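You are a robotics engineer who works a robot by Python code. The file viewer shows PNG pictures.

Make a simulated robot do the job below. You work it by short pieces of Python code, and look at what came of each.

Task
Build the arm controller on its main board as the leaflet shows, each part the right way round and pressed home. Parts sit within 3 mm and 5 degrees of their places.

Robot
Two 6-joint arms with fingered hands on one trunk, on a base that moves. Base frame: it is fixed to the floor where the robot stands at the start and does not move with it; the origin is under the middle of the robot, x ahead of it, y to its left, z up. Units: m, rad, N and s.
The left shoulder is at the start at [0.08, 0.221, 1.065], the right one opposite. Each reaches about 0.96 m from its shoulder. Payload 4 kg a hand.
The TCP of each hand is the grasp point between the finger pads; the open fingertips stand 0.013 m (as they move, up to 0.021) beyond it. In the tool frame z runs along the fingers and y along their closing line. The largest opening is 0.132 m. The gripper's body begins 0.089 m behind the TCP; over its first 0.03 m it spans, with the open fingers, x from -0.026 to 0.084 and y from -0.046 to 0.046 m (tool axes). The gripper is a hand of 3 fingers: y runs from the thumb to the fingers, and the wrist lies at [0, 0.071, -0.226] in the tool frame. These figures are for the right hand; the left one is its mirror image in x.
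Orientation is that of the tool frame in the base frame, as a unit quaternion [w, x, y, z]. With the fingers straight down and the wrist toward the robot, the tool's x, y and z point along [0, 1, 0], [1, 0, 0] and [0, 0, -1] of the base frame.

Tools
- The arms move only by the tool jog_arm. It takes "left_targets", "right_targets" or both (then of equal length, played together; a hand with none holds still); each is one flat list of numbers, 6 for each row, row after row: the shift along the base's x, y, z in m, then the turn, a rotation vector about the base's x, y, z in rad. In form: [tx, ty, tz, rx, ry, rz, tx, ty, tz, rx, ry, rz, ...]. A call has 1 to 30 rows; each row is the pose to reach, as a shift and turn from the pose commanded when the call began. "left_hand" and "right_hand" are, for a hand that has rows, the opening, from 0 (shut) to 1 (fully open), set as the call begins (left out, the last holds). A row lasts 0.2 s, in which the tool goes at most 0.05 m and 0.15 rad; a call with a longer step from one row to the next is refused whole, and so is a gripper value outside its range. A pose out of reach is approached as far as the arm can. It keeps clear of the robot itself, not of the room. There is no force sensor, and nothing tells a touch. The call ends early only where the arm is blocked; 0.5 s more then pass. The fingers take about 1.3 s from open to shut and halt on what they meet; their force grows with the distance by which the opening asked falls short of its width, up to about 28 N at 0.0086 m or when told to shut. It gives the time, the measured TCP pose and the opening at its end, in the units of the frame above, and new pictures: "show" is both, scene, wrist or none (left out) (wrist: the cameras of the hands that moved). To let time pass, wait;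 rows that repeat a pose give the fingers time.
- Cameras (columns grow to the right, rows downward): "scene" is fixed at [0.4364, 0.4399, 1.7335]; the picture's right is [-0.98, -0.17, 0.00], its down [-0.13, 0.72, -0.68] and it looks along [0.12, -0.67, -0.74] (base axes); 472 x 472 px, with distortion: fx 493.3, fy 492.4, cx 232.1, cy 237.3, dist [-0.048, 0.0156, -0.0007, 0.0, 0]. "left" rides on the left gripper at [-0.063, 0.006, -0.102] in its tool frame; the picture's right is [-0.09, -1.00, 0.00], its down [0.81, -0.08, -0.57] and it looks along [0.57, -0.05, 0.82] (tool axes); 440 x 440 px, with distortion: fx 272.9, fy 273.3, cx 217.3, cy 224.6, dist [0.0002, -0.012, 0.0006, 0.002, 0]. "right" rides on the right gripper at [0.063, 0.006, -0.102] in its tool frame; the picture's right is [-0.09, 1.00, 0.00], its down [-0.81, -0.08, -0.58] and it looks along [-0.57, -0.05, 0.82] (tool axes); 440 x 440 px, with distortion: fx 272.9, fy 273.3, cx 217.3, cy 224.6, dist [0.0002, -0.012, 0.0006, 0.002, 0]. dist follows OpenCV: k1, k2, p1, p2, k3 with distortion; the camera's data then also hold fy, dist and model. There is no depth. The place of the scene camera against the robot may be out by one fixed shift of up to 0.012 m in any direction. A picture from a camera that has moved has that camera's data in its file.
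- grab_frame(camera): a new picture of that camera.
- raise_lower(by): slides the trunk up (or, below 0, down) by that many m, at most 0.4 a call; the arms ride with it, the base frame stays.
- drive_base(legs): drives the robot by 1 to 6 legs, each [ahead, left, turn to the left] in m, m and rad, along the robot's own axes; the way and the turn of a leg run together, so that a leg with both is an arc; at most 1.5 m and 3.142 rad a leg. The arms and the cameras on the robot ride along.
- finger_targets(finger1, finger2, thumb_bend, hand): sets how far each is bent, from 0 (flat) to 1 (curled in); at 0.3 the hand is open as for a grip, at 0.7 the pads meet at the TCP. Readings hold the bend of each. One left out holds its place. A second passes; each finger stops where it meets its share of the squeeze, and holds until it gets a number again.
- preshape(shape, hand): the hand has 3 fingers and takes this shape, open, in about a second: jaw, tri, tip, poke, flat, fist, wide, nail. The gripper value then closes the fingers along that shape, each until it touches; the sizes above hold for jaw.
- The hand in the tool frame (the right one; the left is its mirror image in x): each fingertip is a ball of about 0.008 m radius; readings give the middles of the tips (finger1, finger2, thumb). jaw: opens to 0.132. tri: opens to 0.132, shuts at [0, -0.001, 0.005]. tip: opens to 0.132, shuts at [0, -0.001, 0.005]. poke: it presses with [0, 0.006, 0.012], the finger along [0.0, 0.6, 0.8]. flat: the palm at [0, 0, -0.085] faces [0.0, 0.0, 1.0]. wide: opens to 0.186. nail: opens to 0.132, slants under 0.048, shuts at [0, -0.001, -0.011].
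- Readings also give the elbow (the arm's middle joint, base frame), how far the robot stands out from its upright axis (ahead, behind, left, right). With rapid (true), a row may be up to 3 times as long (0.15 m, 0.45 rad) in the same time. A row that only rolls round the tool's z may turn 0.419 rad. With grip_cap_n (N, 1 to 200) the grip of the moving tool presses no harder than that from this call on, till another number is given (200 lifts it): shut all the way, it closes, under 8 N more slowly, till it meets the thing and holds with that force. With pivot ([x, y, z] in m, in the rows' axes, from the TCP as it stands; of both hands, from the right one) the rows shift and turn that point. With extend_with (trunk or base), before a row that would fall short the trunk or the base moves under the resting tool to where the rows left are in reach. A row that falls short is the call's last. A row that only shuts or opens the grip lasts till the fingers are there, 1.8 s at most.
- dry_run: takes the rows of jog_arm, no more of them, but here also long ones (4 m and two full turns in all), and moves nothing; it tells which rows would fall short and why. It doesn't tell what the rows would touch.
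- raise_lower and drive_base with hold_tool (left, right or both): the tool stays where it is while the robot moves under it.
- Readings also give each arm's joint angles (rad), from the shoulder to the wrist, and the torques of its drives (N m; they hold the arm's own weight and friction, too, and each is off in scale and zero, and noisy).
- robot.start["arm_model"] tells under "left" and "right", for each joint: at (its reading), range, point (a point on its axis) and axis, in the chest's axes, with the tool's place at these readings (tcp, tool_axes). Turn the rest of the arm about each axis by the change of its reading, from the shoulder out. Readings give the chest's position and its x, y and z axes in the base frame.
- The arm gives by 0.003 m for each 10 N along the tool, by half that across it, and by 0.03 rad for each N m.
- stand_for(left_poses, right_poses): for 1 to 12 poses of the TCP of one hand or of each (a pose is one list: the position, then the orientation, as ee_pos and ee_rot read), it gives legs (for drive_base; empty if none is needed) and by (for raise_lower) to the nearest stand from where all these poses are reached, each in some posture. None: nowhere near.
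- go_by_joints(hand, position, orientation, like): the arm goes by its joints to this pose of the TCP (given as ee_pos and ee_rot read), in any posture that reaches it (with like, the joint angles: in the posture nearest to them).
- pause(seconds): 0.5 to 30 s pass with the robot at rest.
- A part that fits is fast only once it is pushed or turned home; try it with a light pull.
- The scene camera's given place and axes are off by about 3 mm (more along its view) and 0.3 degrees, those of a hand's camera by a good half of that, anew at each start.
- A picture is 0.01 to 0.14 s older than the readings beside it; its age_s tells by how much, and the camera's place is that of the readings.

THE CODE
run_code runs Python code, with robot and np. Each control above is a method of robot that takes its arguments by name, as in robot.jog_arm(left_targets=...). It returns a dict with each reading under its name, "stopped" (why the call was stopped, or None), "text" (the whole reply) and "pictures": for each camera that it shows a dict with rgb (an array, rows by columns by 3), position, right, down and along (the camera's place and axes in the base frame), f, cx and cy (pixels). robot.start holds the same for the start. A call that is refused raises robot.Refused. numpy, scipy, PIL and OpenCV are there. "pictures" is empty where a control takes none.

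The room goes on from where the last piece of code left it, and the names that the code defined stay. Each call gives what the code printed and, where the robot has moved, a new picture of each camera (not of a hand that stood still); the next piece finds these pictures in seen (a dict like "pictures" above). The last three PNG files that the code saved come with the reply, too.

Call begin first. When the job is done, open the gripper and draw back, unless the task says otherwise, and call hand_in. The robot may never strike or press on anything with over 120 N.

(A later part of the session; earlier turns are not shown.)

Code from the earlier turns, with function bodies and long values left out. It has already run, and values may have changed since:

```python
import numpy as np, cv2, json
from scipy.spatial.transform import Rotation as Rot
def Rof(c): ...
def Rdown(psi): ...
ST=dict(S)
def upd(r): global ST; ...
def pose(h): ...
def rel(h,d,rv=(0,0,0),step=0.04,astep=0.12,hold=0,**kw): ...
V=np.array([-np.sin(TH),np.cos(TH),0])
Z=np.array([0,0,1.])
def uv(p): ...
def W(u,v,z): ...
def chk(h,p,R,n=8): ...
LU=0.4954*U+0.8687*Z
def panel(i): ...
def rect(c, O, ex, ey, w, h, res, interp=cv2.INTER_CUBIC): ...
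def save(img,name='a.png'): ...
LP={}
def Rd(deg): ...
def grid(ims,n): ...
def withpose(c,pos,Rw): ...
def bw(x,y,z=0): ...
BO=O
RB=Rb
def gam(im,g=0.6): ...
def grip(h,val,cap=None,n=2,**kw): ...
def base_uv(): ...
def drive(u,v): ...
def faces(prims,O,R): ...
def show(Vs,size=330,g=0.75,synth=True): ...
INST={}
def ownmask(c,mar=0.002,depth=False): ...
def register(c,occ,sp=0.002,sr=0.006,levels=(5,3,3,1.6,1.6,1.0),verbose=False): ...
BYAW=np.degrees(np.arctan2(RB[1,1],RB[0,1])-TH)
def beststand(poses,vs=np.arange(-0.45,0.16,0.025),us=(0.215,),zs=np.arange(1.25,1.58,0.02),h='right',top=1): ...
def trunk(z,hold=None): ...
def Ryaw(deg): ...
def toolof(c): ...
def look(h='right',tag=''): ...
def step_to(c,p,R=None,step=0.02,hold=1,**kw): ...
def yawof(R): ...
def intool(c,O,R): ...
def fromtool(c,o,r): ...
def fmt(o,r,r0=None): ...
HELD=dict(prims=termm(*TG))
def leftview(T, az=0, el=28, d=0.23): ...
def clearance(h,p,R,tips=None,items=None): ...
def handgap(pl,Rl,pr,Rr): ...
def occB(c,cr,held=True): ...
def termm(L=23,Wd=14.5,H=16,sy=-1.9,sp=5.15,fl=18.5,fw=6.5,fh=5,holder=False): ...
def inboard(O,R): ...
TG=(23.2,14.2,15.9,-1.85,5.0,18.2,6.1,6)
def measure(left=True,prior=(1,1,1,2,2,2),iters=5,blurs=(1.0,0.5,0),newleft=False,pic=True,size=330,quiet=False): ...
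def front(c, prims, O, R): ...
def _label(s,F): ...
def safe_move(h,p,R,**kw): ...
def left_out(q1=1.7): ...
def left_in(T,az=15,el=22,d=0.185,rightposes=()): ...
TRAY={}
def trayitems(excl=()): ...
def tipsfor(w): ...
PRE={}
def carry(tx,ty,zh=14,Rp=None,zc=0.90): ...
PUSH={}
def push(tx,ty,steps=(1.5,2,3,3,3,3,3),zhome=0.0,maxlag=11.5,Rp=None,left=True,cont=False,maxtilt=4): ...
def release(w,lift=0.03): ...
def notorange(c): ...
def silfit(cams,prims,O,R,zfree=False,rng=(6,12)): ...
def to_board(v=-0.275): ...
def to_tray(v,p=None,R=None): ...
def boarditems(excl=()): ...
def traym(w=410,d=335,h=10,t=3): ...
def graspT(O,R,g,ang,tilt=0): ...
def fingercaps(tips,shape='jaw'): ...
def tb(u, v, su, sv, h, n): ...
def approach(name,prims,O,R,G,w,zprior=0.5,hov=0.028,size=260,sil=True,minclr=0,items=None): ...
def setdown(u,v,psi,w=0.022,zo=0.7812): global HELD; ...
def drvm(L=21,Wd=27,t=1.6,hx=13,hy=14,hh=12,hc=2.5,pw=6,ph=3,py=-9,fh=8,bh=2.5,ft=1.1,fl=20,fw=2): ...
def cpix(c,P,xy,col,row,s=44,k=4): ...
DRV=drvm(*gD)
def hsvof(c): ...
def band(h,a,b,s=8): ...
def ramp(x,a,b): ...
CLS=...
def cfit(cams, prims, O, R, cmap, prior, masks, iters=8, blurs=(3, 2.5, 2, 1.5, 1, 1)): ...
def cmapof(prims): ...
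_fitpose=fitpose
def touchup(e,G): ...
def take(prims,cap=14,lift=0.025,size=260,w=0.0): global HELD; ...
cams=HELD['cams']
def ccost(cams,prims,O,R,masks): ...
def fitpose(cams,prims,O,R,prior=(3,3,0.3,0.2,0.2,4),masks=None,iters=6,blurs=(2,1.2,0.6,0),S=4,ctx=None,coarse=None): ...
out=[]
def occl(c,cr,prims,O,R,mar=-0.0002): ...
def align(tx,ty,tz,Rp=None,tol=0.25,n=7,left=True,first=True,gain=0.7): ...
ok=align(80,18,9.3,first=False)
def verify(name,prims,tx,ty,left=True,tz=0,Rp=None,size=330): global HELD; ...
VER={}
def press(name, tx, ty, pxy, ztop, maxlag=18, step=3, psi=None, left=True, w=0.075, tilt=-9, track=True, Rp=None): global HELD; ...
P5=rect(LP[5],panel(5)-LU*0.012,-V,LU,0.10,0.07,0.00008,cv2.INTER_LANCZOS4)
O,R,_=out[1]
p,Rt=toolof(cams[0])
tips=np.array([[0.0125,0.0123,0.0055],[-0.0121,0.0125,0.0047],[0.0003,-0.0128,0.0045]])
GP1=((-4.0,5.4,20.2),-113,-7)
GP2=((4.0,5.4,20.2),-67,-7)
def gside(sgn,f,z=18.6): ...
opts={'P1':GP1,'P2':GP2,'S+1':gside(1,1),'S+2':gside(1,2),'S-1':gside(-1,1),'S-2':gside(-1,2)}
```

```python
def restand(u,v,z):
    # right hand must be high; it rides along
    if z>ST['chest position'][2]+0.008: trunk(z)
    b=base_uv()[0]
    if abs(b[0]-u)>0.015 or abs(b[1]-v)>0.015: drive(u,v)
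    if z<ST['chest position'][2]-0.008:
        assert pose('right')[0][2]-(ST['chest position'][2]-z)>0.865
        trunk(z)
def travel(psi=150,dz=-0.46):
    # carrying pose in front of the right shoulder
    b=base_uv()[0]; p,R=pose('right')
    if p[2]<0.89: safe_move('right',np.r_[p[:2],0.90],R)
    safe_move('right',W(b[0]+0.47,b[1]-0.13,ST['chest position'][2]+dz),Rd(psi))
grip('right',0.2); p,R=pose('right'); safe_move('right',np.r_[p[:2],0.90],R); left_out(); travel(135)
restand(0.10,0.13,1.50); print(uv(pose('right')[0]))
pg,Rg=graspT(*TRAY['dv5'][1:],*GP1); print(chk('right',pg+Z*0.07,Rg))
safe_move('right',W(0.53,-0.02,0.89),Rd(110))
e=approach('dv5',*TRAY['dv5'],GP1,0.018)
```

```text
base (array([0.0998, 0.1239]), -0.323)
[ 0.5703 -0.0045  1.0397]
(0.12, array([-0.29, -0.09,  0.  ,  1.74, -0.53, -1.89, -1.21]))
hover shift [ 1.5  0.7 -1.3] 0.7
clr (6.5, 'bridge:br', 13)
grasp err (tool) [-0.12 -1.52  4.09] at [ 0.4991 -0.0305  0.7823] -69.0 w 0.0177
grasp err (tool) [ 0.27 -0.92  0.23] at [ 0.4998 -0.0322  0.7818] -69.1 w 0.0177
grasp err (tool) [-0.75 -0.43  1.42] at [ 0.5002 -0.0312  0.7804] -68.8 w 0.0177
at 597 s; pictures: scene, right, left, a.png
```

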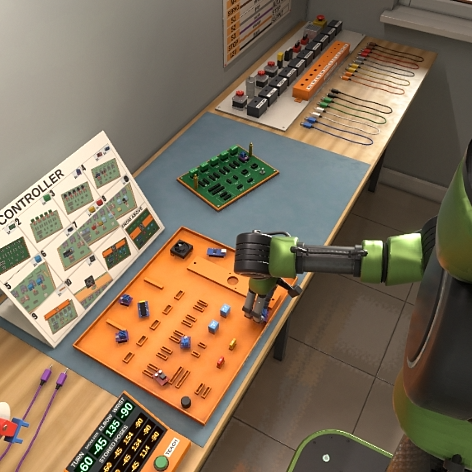

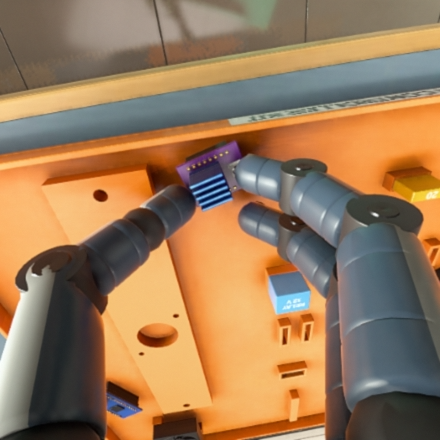

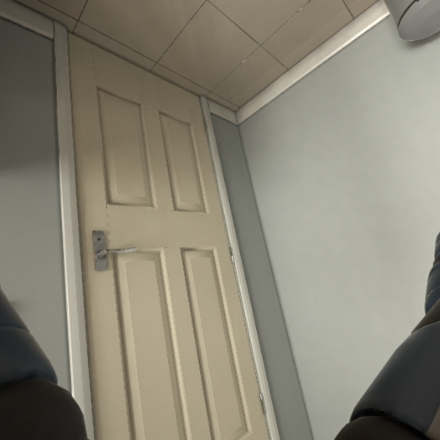

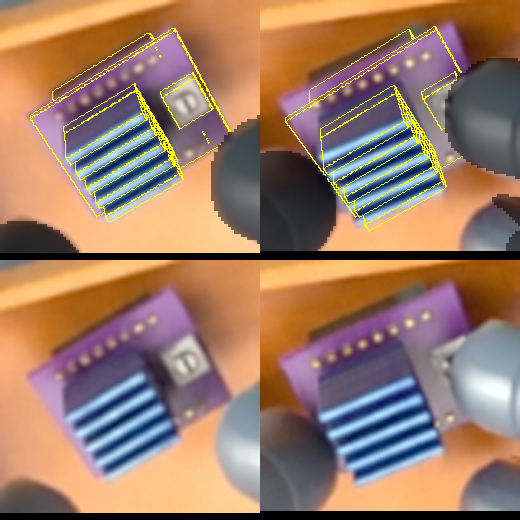

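```python
rel('right',[0,0,0.008],step=0.004,hold=1)
CLS['notorange']=lambda h,s,v:1-band(h,8,46,12)*ramp(s,.22,.4)
def fitrest(c,prims,O,R,z0,mode='tray',zprior=0.5,pr=(3,3,5)):
    # pose of a part that stands level at a known height
    O=np.r_[O[:2],z0]; prior=(pr[0],pr[1],zprior,.2,.2,pr[2]); m=occl(c,c,prims,O,R)
    if mode=='tray': O1,R1,xc,_=cfit([c],prims,O,R,{'notorange':list({p['name'] for p in prims})},(pr[0],pr[1],0.05,.2,.2,pr[2]),[ownmask(c,0.0012)],iters=7)
    else: O1,R1,xc,_=cfit([c],prims,O,R,cmapof(prims),(pr[0],pr[1],0.05,.2,.2,pr[2]),[m],iters=7)
    best=None
    O2,R2,x,sd,Vs=_fitpose([c],prims,np.r_[O1[:2],z0],R1,prior,[occl(c,c,prims,O1,R1)],6,(0.8,0.5,0),4)
    return O2,R2,x,Vs
def approach(name,prims,O,R,G,w,z0,mode='tray',hov=0.028,size=260,minclr=0,items=None,resume=False):
    O=np.r_[O[:2],z0]; pg,Rg=graspT(O,R,*G); Vs=[]
    if not resume:
        safe_move('right',np.r_[pg[:2],max(pg[2]+0.06,min(pose('right')[0][2],0.9))],Rg)
        if ST['right_shape']!='jaw': upd(robot.preshape(shape='jaw',hand='right'))
        grip('right',w/0.132,n=2); safe_move('right',pg+Z*hov,Rg,hold=1)
        c=look(); O_,R_=O,R; O,R,x,Vs=fitrest(c,prims,O,R,z0,mode,pr=(4,4,8)); print('hover shift',np.round(uv(O-O_)*1000,1),round(yawof(R)-yawof(R_),1),'fine',np.round(x,1))
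        pg,Rg=graspT(O,R,*G); cl=clearance('right',pg,Rg,items=items or trayitems([name])); print('clr',cl)
        save(show(Vs,size)); assert cl[0]>minclr
        step_to(c,pg+Z*0.011,Rg)
    c=look(); O,R,x,Vs1=fitrest(c,prims,O,R,z0,mode); pg,Rg=graspT(O,R,*G)
    step_to(c,pg+Z*0.003,Rg,step=0.005)
    for k in range(3):
        c=look(); O,R,x,Vs2=fitrest(c,prims,O,R,z0,mode,pr=(2,2,3))
        pg,Rg=graspT(O,R,*G); pt,Rt=toolof(c); e=Rt.T@(pg-pt)*1000; print('grasp err (tool)',np.round(e,2),'at',uv(O),round(yawof(R),1),'fine',np.round(x,1))
        if k==2 or (np.abs(e[:2]).max()<0.9 and -0.9<e[2]<0.9): break
        rel('right',(pg-pt)*(1 if k==0 else 0.8),hold=1,step=0.004)
    TRAY[name]=(prims,O,R); PRE.update(name=name,c=c,Vs=Vs+Vs1+Vs2); PRE['o'],PRE['r']=intool(c,O,R); save(show(PRE['Vs'],size)); return e
ZD=0.7853
c=look(); O,R,x,Vs=fitrest(c,DRV,W(0.4985,-0.031,ZD),Ryaw(-77),ZD); print(uv(O),yawof(R),x); save(show(Vs,330))
```

```text
[ 0.4978 -0.0325  0.7859] -77.66344061292774 [-0.569   0.1264  0.5566  0.      0.     -0.6224]
at 598 s; pictures: scene, right, a.png
```

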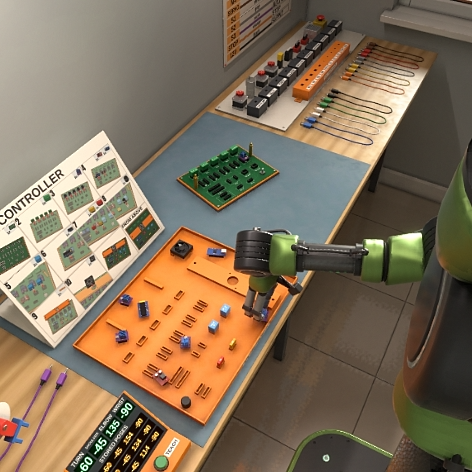

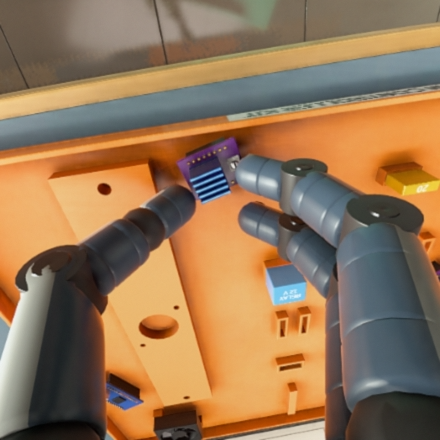

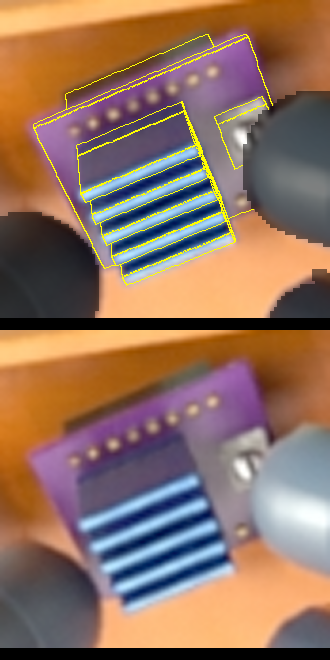

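```python
def refit_held(n=1):
    c=look(); O,R=fromtool(c,HELD['o'],HELD['r']); prims=HELD['prims']
    O,R,x,sd,Vs=_fitpose([c],prims,O,R,(1.5,1.5,0.7,4,4,4),[occl(c,c,prims,O,R)],7,(1.0,0.8,0.5,0),4)
    HELD['o'],HELD['r']=intool(c,O,R); return x,Vs
def take(prims,cap=14,lift=0.025,size=260,w=0.0,wait=0):
    global HELD
    r=grip('right',w/0.132,cap=cap,n=1 if w==0 else 6); w0=r['right_grip_width']
    HELD=dict(prims=prims,name=PRE['name'],o=PRE['o'],r=PRE['r']); x,V0=refit_held()
    r=rel('right',[0,0,lift],step=0.005,hold=1); x,Vs=refit_held(); TRAY.pop(PRE['name'],None)
    print('w',w0,r['right_grip_width'],'tips',r['right_fingertips'],'before',fmt(PRE['o'],PRE['r']),'after',fmt(HELD['o'],HELD['r'],PRE['r']))
    if wait:
        r=upd(robot.pause(seconds=wait)); x,V2=refit_held(); Vs=Vs+V2; print('after wait',np.round(x,1),r['right_grip_width'],r['right_fingertips'])
    save(show(PRE['Vs'][-1:]+V0+Vs,size))
e=approach('dv5',DRV,O,R,GP1,0.018,ZD+0.0003,resume=True)
assert np.abs(e[:2]).max()<1.3 and abs(e[2])<1.3
take(DRV,cap=10,lift=0.012,w=0.007,wait=4)
```

```text
grasp err (tool) [ 0.18 -0.71  3.94] at [ 0.4984 -0.0317  0.7855] -78.3 fine [-0.4  0.1 -0.1  0.   0.   0.8]
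grasp err (tool) [ 0.2   0.48 -0.67] at [ 0.4977 -0.0322  0.7851] -77.3 fine [-0.4 -0.  -0.5  0.   0.   1.4]
w 0.0084 0.0083 tips [[0.0126, 0.0126, 0.0056], [-0.0126, 0.0074, 0.0042], [0.0002, -0.0119, 0.0023]] before o [ 6.09  0.89 24.28] after o [ 6.01  2.5  24.47] rot [-1.36 -2.67 -4.33]
after wait [-0.   0.6 -0.7  3.5  0.2 -2. ] 0.0087 [[0.0126, 0.0126, 0.0056], [-0.0125, 0.0107, 0.0052], [-0.0002, -0.0132, 0.0046]]
at 606 s; pictures: scene, right, a.png
```

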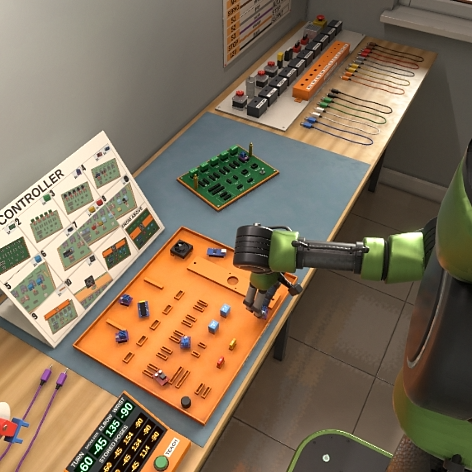

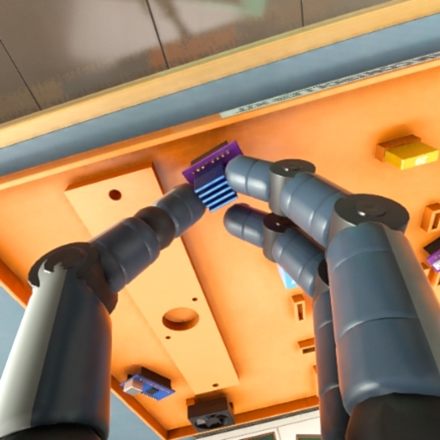

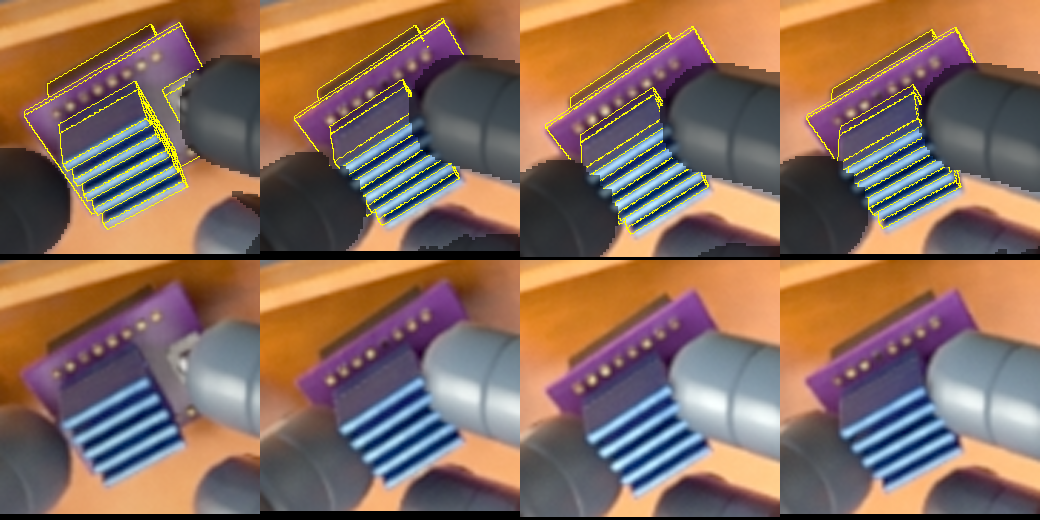

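```python
def check_held(tag=''):
    x,Vs=refit_held(); print(tag,'held shift',np.round(x,1),ST['right_grip_width'],ST['right_fingertips']); return Vs
upd(robot.pause(seconds=3)); Vs=check_held('wait')
p,R=pose('right'); safe_move('right',np.r_[p[:2],0.87],R,step=0.015); Vs+=check_held('up')
def carry_pose(psi,dz=-0.48,step=0.025):
    b=base_uv()[0]; R=Rd(psi)@Rot.from_rotvec([np.radians(-6),0,0]).as_matrix()
    safe_move('right',W(b[0]+0.47,b[1]-0.13,ST['chest position'][2]+dz),R,step=step,astep=0.08)
carry_pose(130,dz=-0.53); Vs+=check_held('carry')
restand(0.215,-0.275,1.42); Vs+=check_held('base'); save(show(Vs,240)[:240])
```

```text
wait held shift [ 0.1  0.2  0.3 -0.7  0.3  1.5] 0.0069 [[0.0126, 0.0126, 0.0056], [-0.0126, 0.0085, 0.0037], [-0.0003, -0.0114, 0.0036]]
up held shift [ 0.6  0.1  0.1  0.  -0.7  0.6] 0.0076 [[0.0126, 0.0126, 0.0056], [-0.0117, 0.0078, 0.0041], [-0.0004, -0.0109, 0.003]]
carry held shift [-0.8 -0.4  0.6 -1.4  3.9 -2.2] 0.0084 [[0.0126, 0.0126, 0.0056], [-0.0123, 0.0111, 0.0052], [-0.0005, -0.0127, 0.0036]]
base (array([ 0.2164, -0.2739]), -0.321)
base held shift [ 0.1 -0.2  0.3 -0.3 -0.5 -0.4] 0.007 [[0.0124, 0.0133, 0.0055], [-0.0113, 0.01, 0.0045], [-0.0005, -0.0127, 0.0036]]
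at 618 s; pictures: scene, right, left, a.png
```

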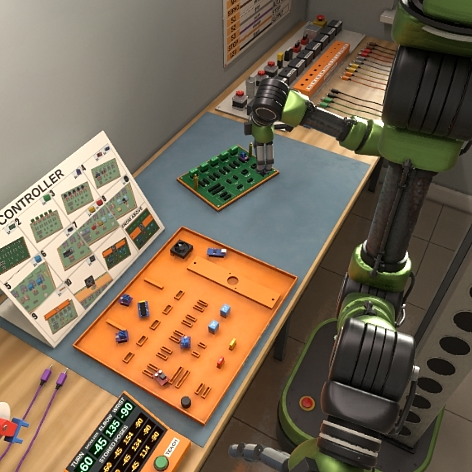

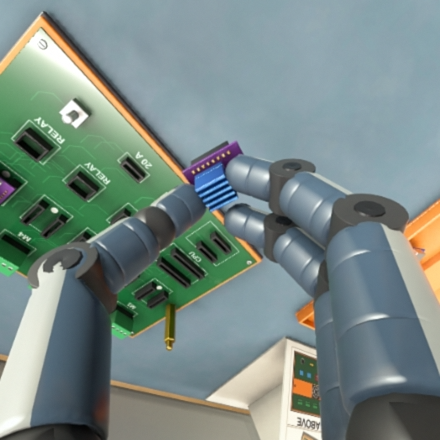

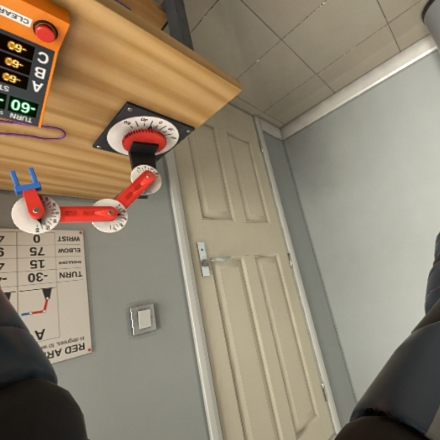

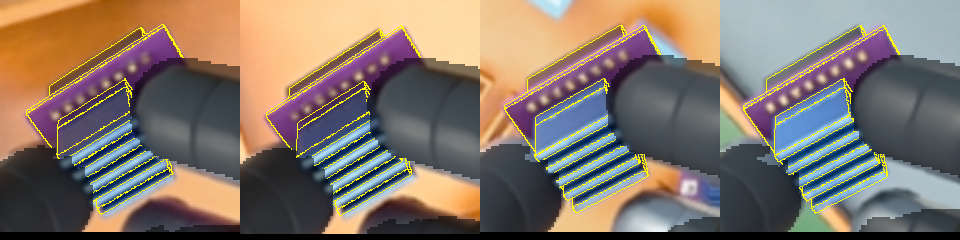

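```python
carry(40,18,zh=15); check_held('over'); left_in(bw(0.04,0.018,0.016),3,20,0.19)
ok=align(40,18,9.6); print(ok)
```

```text
right clr at home (1.9, 'fix:sD3b', 4) margin 0.39
over held shift [-0.3 -0.   0.1 -0.5 -0.2 -1.6] 0.0064 [[0.0124, 0.0133, 0.0055], [-0.012, 0.0093, 0.0041], [-0.0002, -0.0131, 0.005]]
left clr (19.1, 'fix:soleda', 0) [np.float64(55.8)]
Traceback (most recent call last):
  File "code108", line 2, in <module>
    carry(40,18,zh=15); check_held('over'); left_in(bw(0.04,0.018,0.016),3,20,0.19)
                                            ~~~~~~~^^^^^^^^^^^^^^^^^^^^^^^^^^^^^^^^
  File "code63", line 22, in left_in
    if p[2]>pl[2]+0.05: safe_move('left',pl+Z*0.08,Rl)
                        ~~~~~~~~~^^^^^^^^^^^^^^^^^^^^^
  File "code63", line 4, in safe_move
    if m<0.0 and not(q is not None and margin(h,q)>0.02 and m>-0.01): raise RuntimeError('unreachable %s %s %s'%(h,m,q))
                                                                      ^^^^^^^^^^^^^^^^^^^^^^^^^^^^^^^^^^^^^^^^^^^^^^^^^^
RuntimeError: unreachable left -0.08 [-0.39  0.45  0.    1.2   0.56 -0.87 -3.08]
at 628 s; pictures: scene, right, left
```

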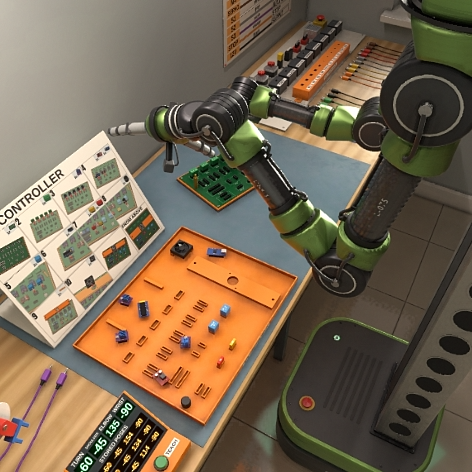

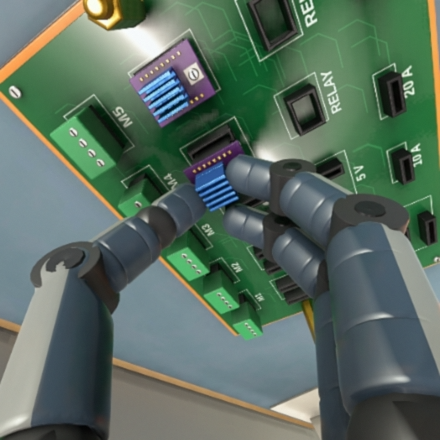

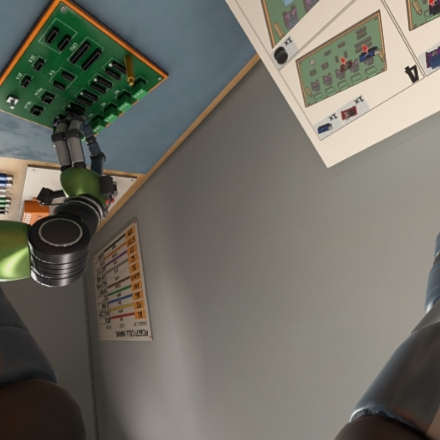

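```python
left_in(bw(0.04,0.018,0.016),12,20,0.19)
ok=align(40,18,9.6); print(ok)
```

```text
left clr (22.0, 'fix:pcb', 3) [np.float64(56.3)]
part [39.72 18.59 13.16] [-0.54  0.02 -0.77] tcp [36.09 25.81 37.25] slip [-0.3  0.3 -0.1  0.7  1.   0.7] ncc [0.93 0.61] w 0.0064
part [39.65 17.76 10.29] [-0.06  0.23 -0.18] tcp [36.04 24.75 34.46] slip [-0.   0.1 -0.   0.2  0.   0.1] ncc [0.93 0.67] w 0.0064
part [38.67 17.49 10.41] [ 0.02  0.39 -0.24] tcp [35.13 24.44 34.59] slip [ 0.1  0.  -0.   0.1 -0.2 -0.1] ncc [0.93 0.68] w 0.0064
part [40.07 17.8   9.53] [-0.05  0.53 -0.18] tcp [36.65 24.73 33.84] slip [ 0.1  0.1 -0.1  0.1 -0.   0. ] ncc [0.93 0.67] w 0.0064
True
at 635 s; pictures: scene, right, left, a.png
```

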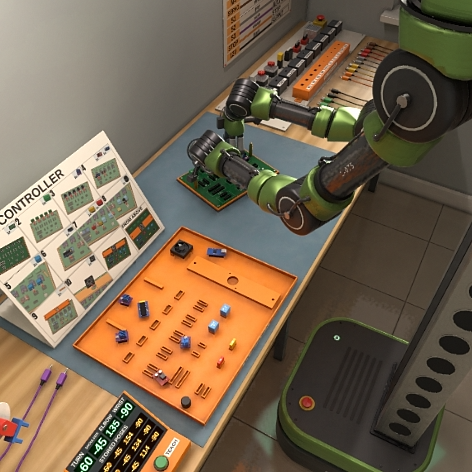

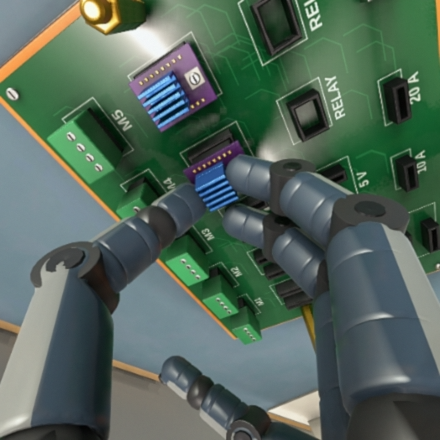

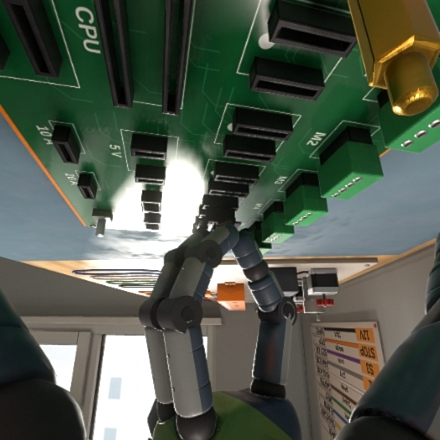

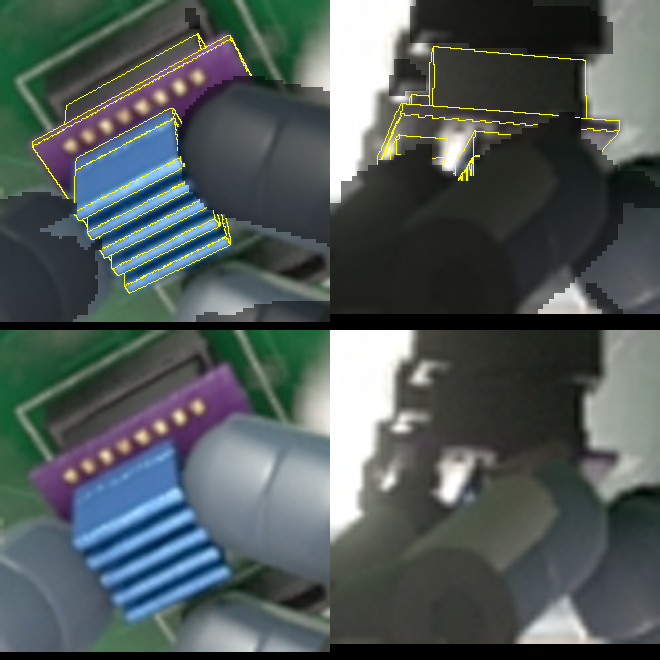

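```python
push(40,18,steps=(2,2,2,1.5,2,2),zhome=2.5,maxlag=3.5,maxtilt=4)
b,a=inboard(*fromtool(HELD['cams'][0],HELD['o'],HELD['r']))
if b[2]<3.6:
    print('light pull')
    for d in (PUSH['lag']+1,2):
        r=rel('right',[0,0,d*1e-3],step=0.002,hold=1); measure(iters=4,blurs=(0.7,0)); print(r['right_joint torques'][1],r['right_joint torques'][3])
```

```text
push part [40.17 17.14  7.9 ] [-0.   0.6 -0.1] tcp z 32.1 lag 0.2 w 0.007 tq 10.43 5.58
  push part [40.07 18.1   5.72] [-0.3  0.9 -0.3] tcp z 30.0 lag 0.1 w 0.007 tq 11.44 5.22
  push part [39.59 18.31  3.9 ] [-0.   0.7 -0.6] tcp z 28.2 lag 0.4 w 0.007 tq 10.67 6.4
  push part [39.82 17.99  3.28] [ 0.3  0.6 -0.3] tcp z 27.4 lag 1.1 w 0.0071 tq 9.72 5.0
  push part [39.75 17.8   3.2 ] [ 0.1  0.8 -0.1] tcp z 26.9 lag 2.6 w 0.0068 tq 10.02 4.27
  push part [39.54 17.81  2.85] [ 0.   0.9 -0. ] tcp z 26.2 lag 3.8 w 0.0075 tq 8.68 3.42
light pull
part [39.76 18.13  3.38] [ 1.12  1.05 -0.57] tcp [36.33 24.74 26.89] slip [ 0.1 -0.2 -0.2 -0.6 -1.  -0.6] ncc [0.93 0.69] w 0.0071
10.22 5.64
part [39.78 18.39  4.39] [ 1.66  2.21 -0.66] tcp [36.56 25.19 28.62] slip [-0.1  0.3 -0.7  0.6 -1.  -0.1] ncc [0.93 0.69] w 0.0071
11.65 6.4
at 641 s; pictures: scene, right, a.png
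```

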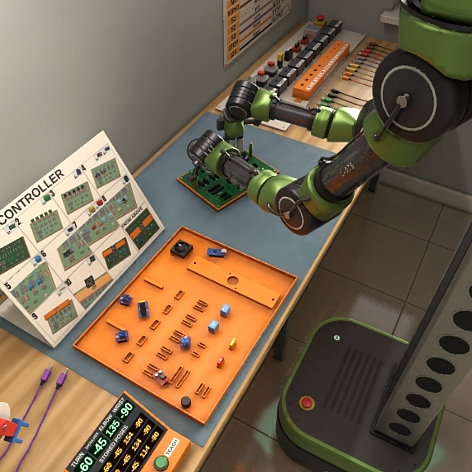

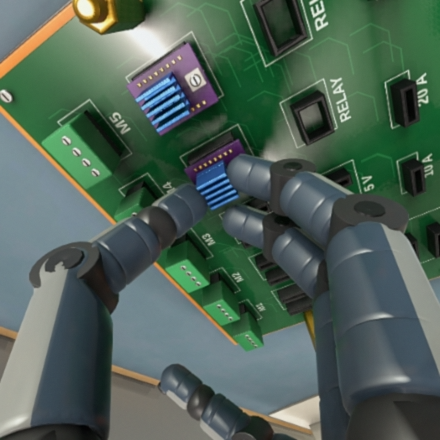

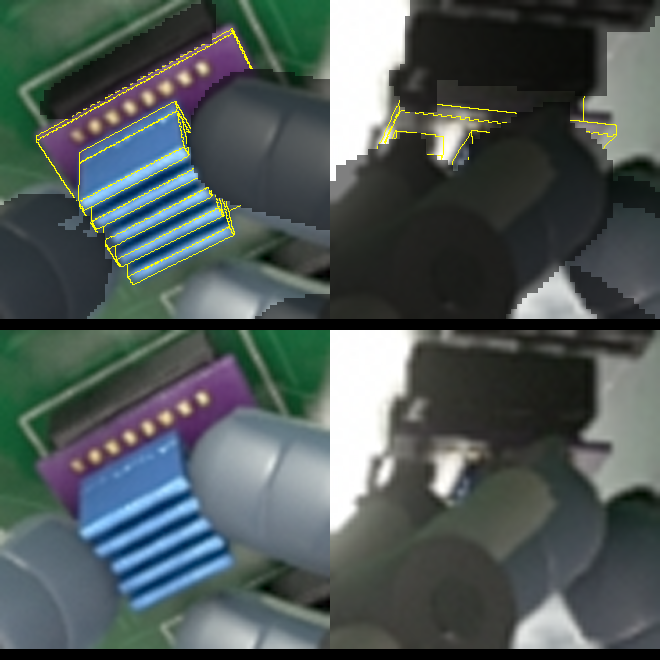

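```python
rel('right',[0,0,-0.003],step=0.002,hold=1); PUSH['lag']=1.5; release(0.0165,lift=0.028); verify('D4',DRV,40,18,tz=3.2)
def leftshot(P,w=0.044,h=0.034,res=0.00016):
    cl=look('left'); c=withpose(cl,VER['cams'][1]['position'],Rof(VER['cams'][1]).T)
    return gam(rect(c,P,-RB[:,1],RB[:,2],w,h,res).astype(np.float32),0.5)
STR=[]
def press(name,pxy,ztop,maxlag=18,step=3,psi=None,w=0.075,tilt=-9,strip=None):
    global HELD
    HELD={}; STR.clear()
    grip('right',w/0.132,cap=200,n=3); tip=np.array(ST['right_fingertips'][2])+np.array([0,-0.002,0.009])
    Rt=Rd(BYAW+180 if psi is None else psi)@Rot.from_rotvec([np.radians(tilt),0,0]).as_matrix(); pt=bw(pxy[0]/1e3,pxy[1]/1e3,ztop/1e3)-Rt@tip
    cl=clearance('right',pt-Z*0.004,Rt,items=boarditems([name])); print('press clr',cl,handgap(*pose('left'),pt,Rt)); assert cl[0]>1.0 and handgap(*pose('left'),pt,Rt)>10
    p=pose('right')[0]; safe_move('right',np.r_[pt[:2],max(p[2],pt[2]+0.03)],Rt); safe_move('right',pt+Z*0.008,Rt,step=0.01,hold=1)
    def tcp():
        cr=look('right'); crr,n1=register(cr,occB(cr,cr),levels=(5,3,1.6,1.6)); return crr
    crr=tcp(); step_to(crr,pt+Z*0.002,Rt,step=0.004); crr=tcp(); cmd=(RB.T@(toolof(crr)[0]-BO))[2]*1000; z0=(RB.T@(pt-BO))[2]*1000; lag=0; log=[]
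    if strip is not None: STR.append(leftshot(strip))
    while lag<maxlag-step/2 and cmd>z0-maxlag-9:
        r=rel('right',[0,0,-step*1e-3],step=0.002,hold=1); cmd-=step; crr=tcp(); p,Rr=toolof(crr); tz=(RB.T@(p-BO))[2]*1000; lag=tz-cmd
        tp=RB.T@(p+Rr@(np.array(r['right_fingertips'][2])+[0,-0.002,0.009])-BO)*1000
        log.append('%.1f/%.1f/%.1f'%(lag,tz-z0,r['right_joint torques'][1]))
        if strip is not None: STR.append(leftshot(strip))
        if r['stopped'] or np.hypot(*(tp[:2]-pxy))>5.5: print('thumb off',tp); break
    print('  press lag/dz/torque',' '.join(log))
    rel('right',[0,0,(lag+22)*1e-3],step=0.006,hold=1)
    if strip is not None: STR.append(leftshot(strip))
press('D4',np.array([40,19.5]),25.8,maxlag=21,step=4,strip=bw(0.03,0.018,0.014))
verify('D4',DRV,40,18,tz=2.6)
g=[s.copy() for s in STR]
for s in g:
    for z in (7.5,10,12.5): cv2.line(s,(0,int(106-(z-14)/0.16)),(25,int(106-(z-14)/0.16)),(255,0,0),1)
save(grid(g,5),'b.png')
```

```text
D4 seat [40.26 17.71  3.41] [-0.03 -0.27 -0.17] ncc [0.93 0.67]
press clr (13.1, 'fix:sD3a', 13) 27.7
  press lag/dz/torque 2.5/0.2/7.5 5.7/-0.6/5.2 9.2/-1.1/3.5 12.4/-1.9/2.9 16.0/-2.3/0.6 19.4/-2.8/-1.1
D4 seat [40.23 17.58  3.34] [-0.38 -0.37  0.16] ncc [0.89 0.63]
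at 657 s; pictures: scene, right, a.png, b.png
```

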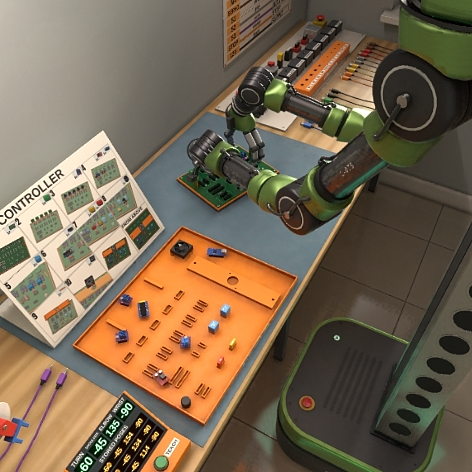

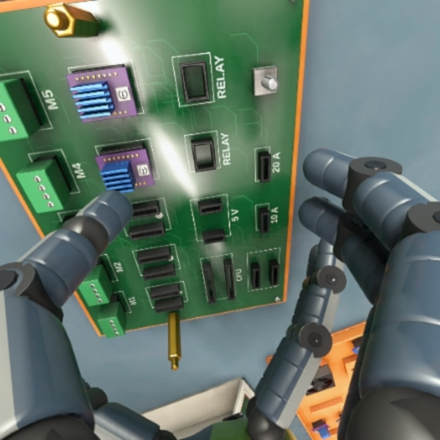

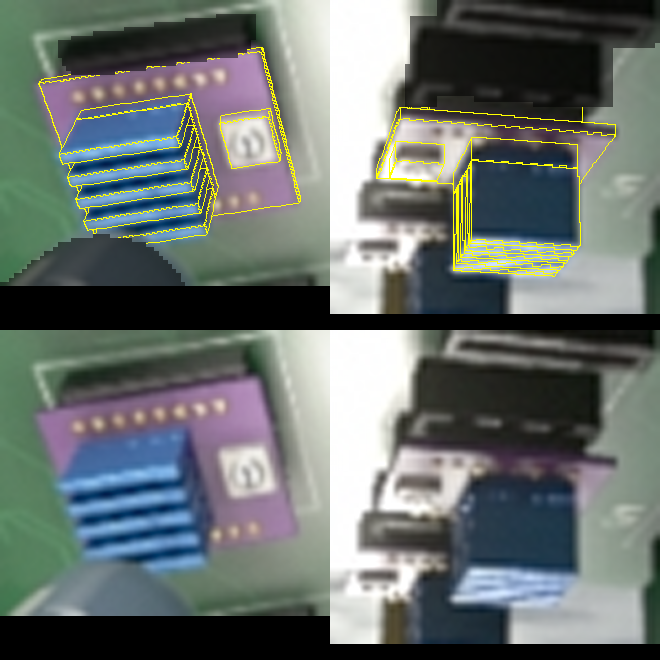

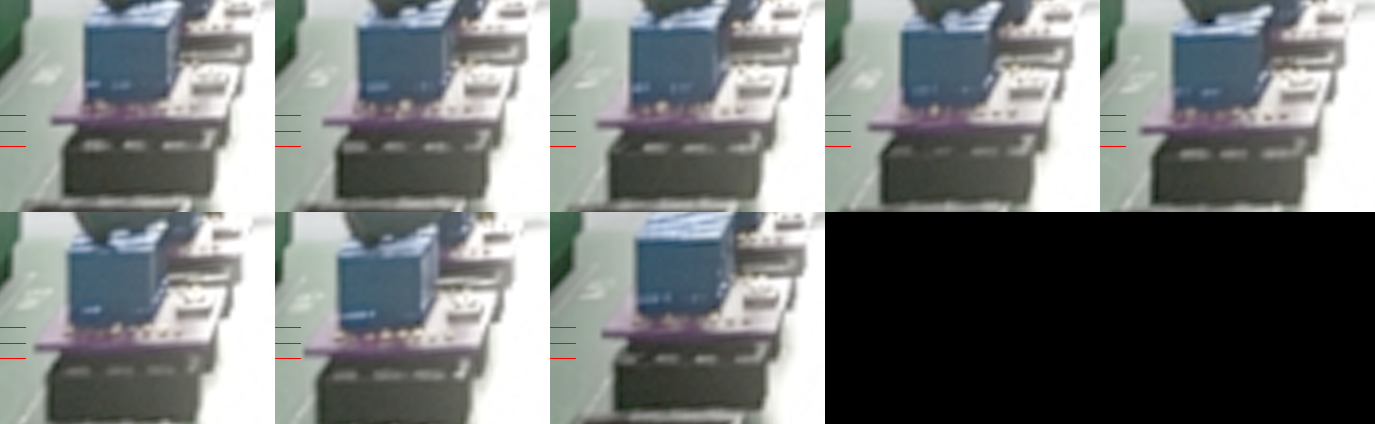

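```python
def regrip_board(name,tx,ty,G,w0,w,cap):
    global HELD
    prims,O0,Rp=INST[name]; O,R=BO+RB@O0,RB@Rp; pg,Rg=graspT(O,R,*G)
    p=pose('right')[0]; grip('right',w0/0.132); safe_move('right',np.r_[pg[:2],max(p[2],pg[2]+0.03)],Rg); safe_move('right',pg+Z*0.014,Rg,step=0.01,hold=1)
    for dz in (0.004,0,0):
        cr=look('right'); crr,n1=register(cr,occB(cr,cr),levels=(5,3,1.6,1.6)); e=pg+Z*dz-toolof(crr)[0]
        if np.abs(e).max()>0.0006: step_to(crr,pg+Z*dz,Rg,step=0.004)
    grip('right',w/0.132,cap=cap,n=6); cr=look('right'); crr,n1=register(cr,occB(cr,cr),levels=(5,3,1.6,1.6))
    HELD=dict(prims=prims,name=name); HELD['o'],HELD['r']=intool(crr,O,R); del INST[name]
def pulltest(steps=(1.5,1.5,1.5)):
    crr,O,R=measure(iters=4,blurs=(0.7,0)); tot=0
    for d in steps:
        r=rel('right',[0,0,d*1e-3],step=0.002,hold=1); tot+=d; print('pull',tot,'tq',r['right_joint torques'][1],r['right_joint torques'][3],end=' '); measure(iters=4,blurs=(0.7,0))
    rel('right',[0,0,-tot*1e-3],step=0.002,hold=1)
regrip_board('D4',40,18,GP1,0.016,0.006,10); pulltest()
```

```text
part [39.91 17.85  3.93] [ 2.04 -0.    0.03] tcp [36.91 23.81 28.38] slip [-0.1  0.2  0.6 -1.2 -1.6  0. ] ncc [0.93 0.68] w 0.0103
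pull 1.5 tq 10.61 5.7 part [39.9  17.59  4.19] [2.48 0.06 0.17] tcp [36.86 23.7  28.7 ] slip [-0.1  0.1 -0.1 -0.2 -0.4  0.2] ncc [0.93 0.69] w 0.0103
pull 3.0 tq 10.99 6.3 part [39.86 17.47  5.06] [ 3.17 -0.53  0.21] tcp [36.62 23.41 29.81] slip [ 0.  -0.3 -0.2 -0.9 -0.2  0. ] ncc [0.92 0.69] w 0.0102
pull 4.5 tq 11.43 5.69 part [39.8  17.45  7.57] [ 3.65 -1.19 -0.01] tcp [36.22 23.33 32.26] slip [-0.1 -0.4  0.  -0.9 -0.  -0.2] ncc [0.93 0.68] w 0.009
at 668 s; pictures: scene, right, a.png
```

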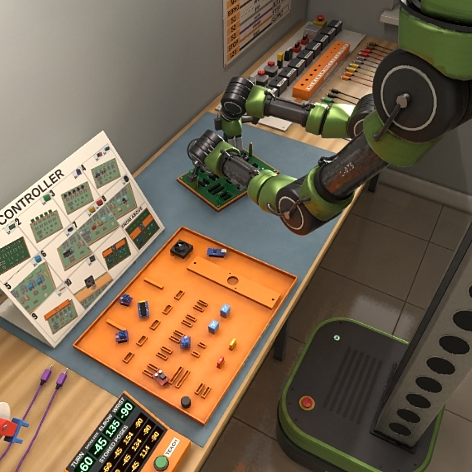

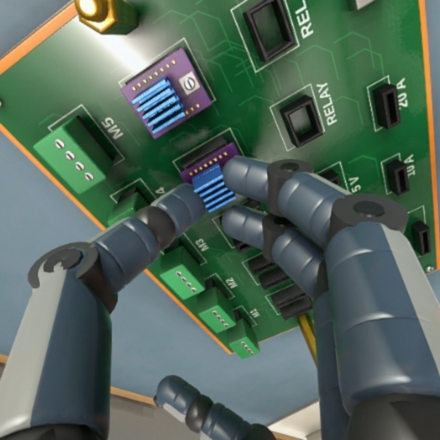

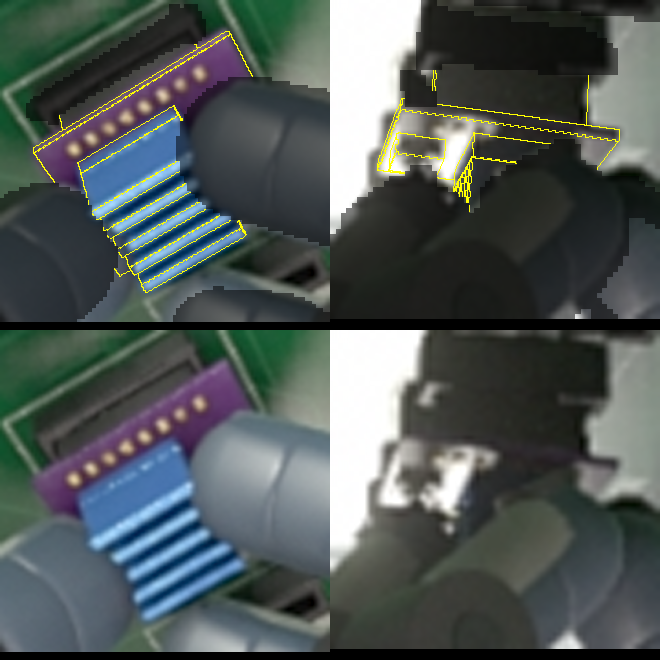

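```python
pts=[((31.1,-34.55,0),(423,518)),((48.9,-34.55,0),(537,542)),((48.9,-21.45,7.5),(561,447)),((31.1,-21.45,7.5),(451,423)),((71.1,-34.55,0),(675,573)),((88.9,-34.55,0),(790,597)),((88.9,-21.45,7.5),(811,504)),
((17.15,-69.15,0),(275,664)),((34.85,-69.15,0),(387,689)),((34.85,-62.85,7.5),(400,625)),((76,-66,19.5),(652,652)),((82.5,-72.5,0),(680,770)),((69.5,-72.5,0),(600,751)),((108,18,41.5),(1009,201)),((108,18,0),(1004,378)),((112,81,1),(1135,70)),
((11.75,6,0),(375,295)),((91.75,6,0),(877,407)),((-28.25,6,0),(124,240)),((51.75,6,0),(624,351)),((91.45,56.55,0),(964,163)),((51.45,56.55,0),(713,108))]
X=np.array([p[0]+(1,) for p in pts]); Y=np.array([p[1] for p in pts],float); A5=np.linalg.lstsq(X,Y,rcond=None)[0]; print(A5.T,np.abs(X@A5-Y).max(),np.abs(X@A5-Y).mean())
def drawaff(im,A,prims,off,col,k=1,o=(0,0)):
    for P,n,key in faces(prims,np.array(off)*1e-3,np.eye(3)):
        if key[1]=='t': cv2.polylines(im,[np.round((np.c_[P*1000,np.ones(len(P))]@A-o)*k*16).astype(np.int32)],True,col,1,cv2.LINE_AA,4)
ims=[]
for h in (0.3,3.3):
    im=cv2.resize(P5[0:330,200:1000],None,fx=1.7,fy=1.7,interpolation=cv2.INTER_CUBIC)
    drawaff(im,A5,DRV,(0,18,h),(255,255,0),1.7,(200,0)); drawaff(im,A5,termm(*TG),(80,62,0.3),(255,0,0),1.7,(200,0)); ims.append(np.hstack([im[:,:480],im[:,1000:]]))
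save(np.hstack(ims))
```

```text
[[  6.2832   1.765    0.1801 290.1201]
 [  1.4013  -4.7987  -4.1267 307.5127]] 5.527273953672648 1.0642326401959246
at 668 s; pictures: a.png
```

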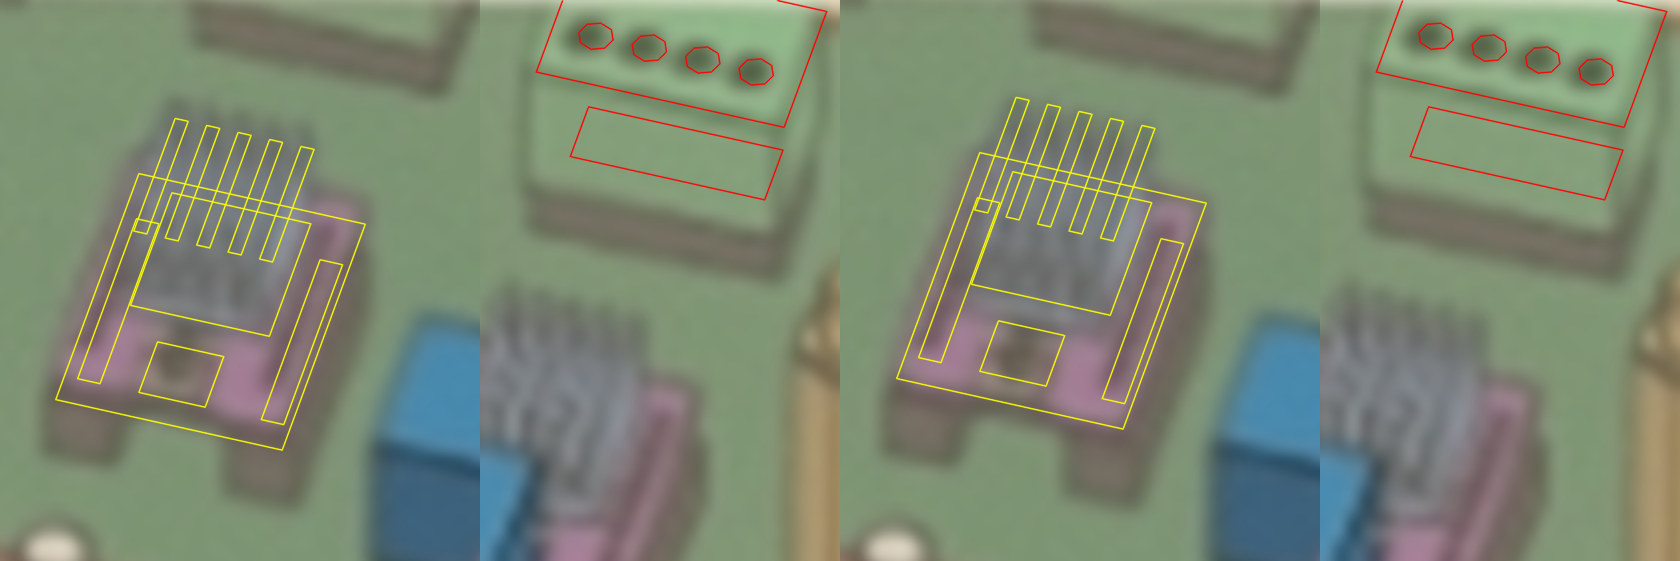

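```python
rel('right',[0,0,-0.002],step=0.002,hold=1); crr,O,R=measure(iters=4,blurs=(0.7,0)); PUSH['lag']=1.5
release(0.0165,lift=0.03); verify('D4',DRV,40,18,tz=3.2)
cams=VER['cams']; prims=DRV; sv=INST.pop('D5'); O,R=bw(0.08,0.018,0.003),RB
ms=[occl(c,cams[0],prims,O,R)|front(c,prims,O,R) for c in cams]
O,R,x,sd,Vs=fitpose(cams[:1],prims,O,R,prior=(0.2,0.2,1.5,1,1,1),masks=ms[:1],iters=7,blurs=(1.2,0.8,0.5,0),S=5,coarse=False); print('D5 mono',inboard(O,R)); INST['D5']=sv
sv=INST.pop('D4'); O,R=bw(0.04,0.018,0.003),RB; ms=[occl(c,cams[0],prims,O,R)|front(c,prims,O,R) for c in cams]
O,R,x,sd,Vs2=fitpose(cams[:1],prims,O,R,prior=(0.2,0.2,1.5,1,1,1),masks=ms[:1],iters=7,blurs=(1.2,0.8,0.5,0),S=5,coarse=False); print('D4 mono',inboard(O,R)); INST['D4']=sv
rel('right',[0,0,0.05]); p,R=pose('left'); safe_move('left',p+Z*0.06,R)
safe_move('right',W(0.72,-0.72,0.95),Rd(140))
for az,el,d in ((75,12,0.17),(60,12,0.17)):
    pl,Rl=leftview(bw(0.06,0.012,0.012),az,el,d); print(chk('left',pl+Z*0.05,Rl),clearance('left',pl,Rl),handgap(pl,Rl,*pose('right')))
```

```text
part [39.71 18.07  2.86] [ 3.4  -0.25 -1.79] tcp [36.47 23.78 27.53] slip [ 0.3  0.3  0.   1.1 -0.4 -1.8] ncc [0.93 0.69] w 0.0089
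D4 seat [40.26 17.43  3.3 ] [-0.15 -0.69 -0.19] ncc [0.93 0.64]
D5 mono (array([79.8396, 17.9013,  3.2672]), array([0.4408, 0.5447, 0.1061]))
D4 mono (array([39.7892, 17.466 ,  3.1938]), array([-0.229 ,  0.3835, -0.1704]))
(0.4, array([-0.92,  0.27,  0.  ,  1.27, -1.  , -1.22, -0.84])) (10.7, 'fix:pcb', 0) 176.4
(0.33, array([-0.81,  0.19,  0.  ,  1.38, -0.87, -0.93, -1.12])) (6.6, 'fix:pcb', 4) 203.5
at 676 s; pictures: scene, right, left, a.png
```

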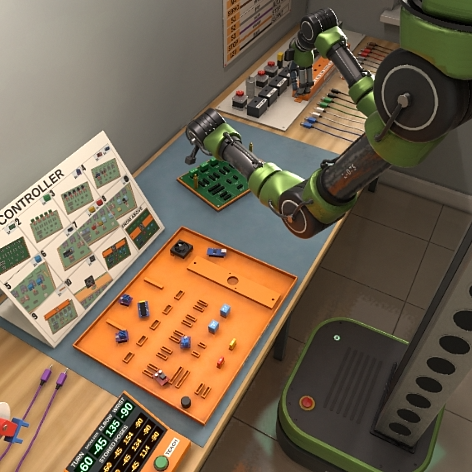

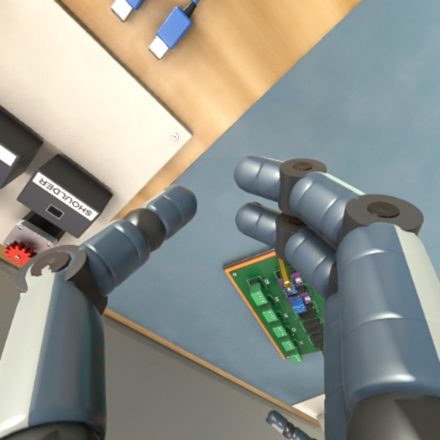

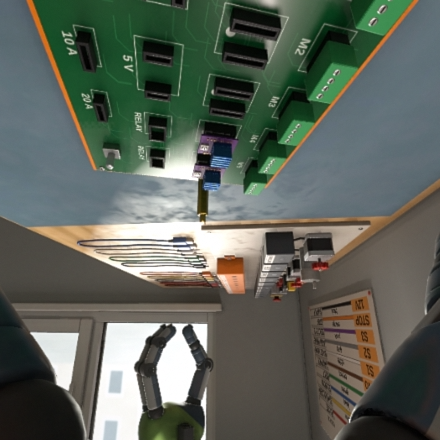

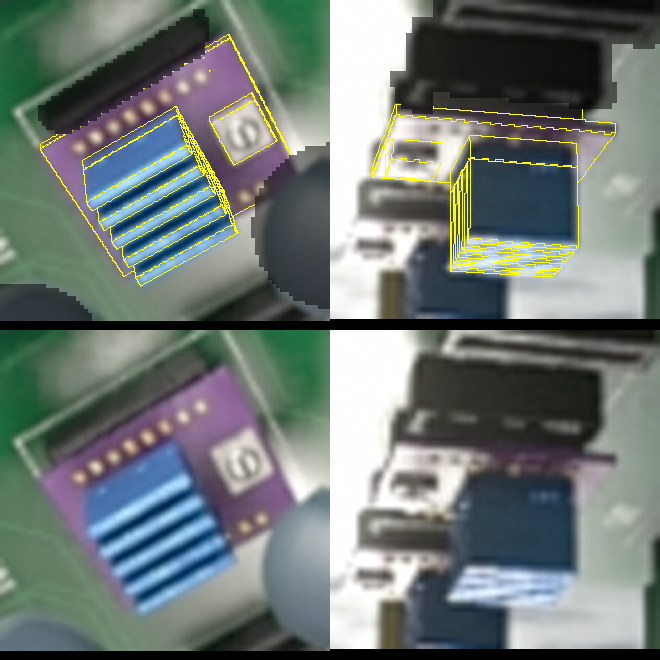

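```python
pl,Rl=leftview(bw(0.06,0.012,0.016),80,15,0.165); print(clearance('left',pl,Rl))
assert clearance('left',pl,Rl)[0]>9
safe_move('left',pl+Z*0.07,Rl); safe_move('left',pl,Rl,step=0.015,hold=1)
cl=look('left'); cr=look('right'); clr,n2=register(cl,occB(cl,cr),sp=0.003,sr=0.008,levels=(8,5,5,3,3,1.6,1.6)); print(n2)
o=gam(rect(clr,bw(0.04,0.006,0.014),RB[:,0],RB[:,2],0.125,0.04,0.0001,cv2.INTER_LANCZOS4).astype(np.float32),0.5).copy()
for z in (0,7.5,10.8): cv2.line(o,(0,int(199.5-(z-14)/0.1)),(40,int(199.5-(z-14)/0.1)),(255,0,0),1)
save(o)
```

```text
(18.5, 'fix:mat', 3)
0.8351638317108154
at 681 s; pictures: scene, left, a.png
```

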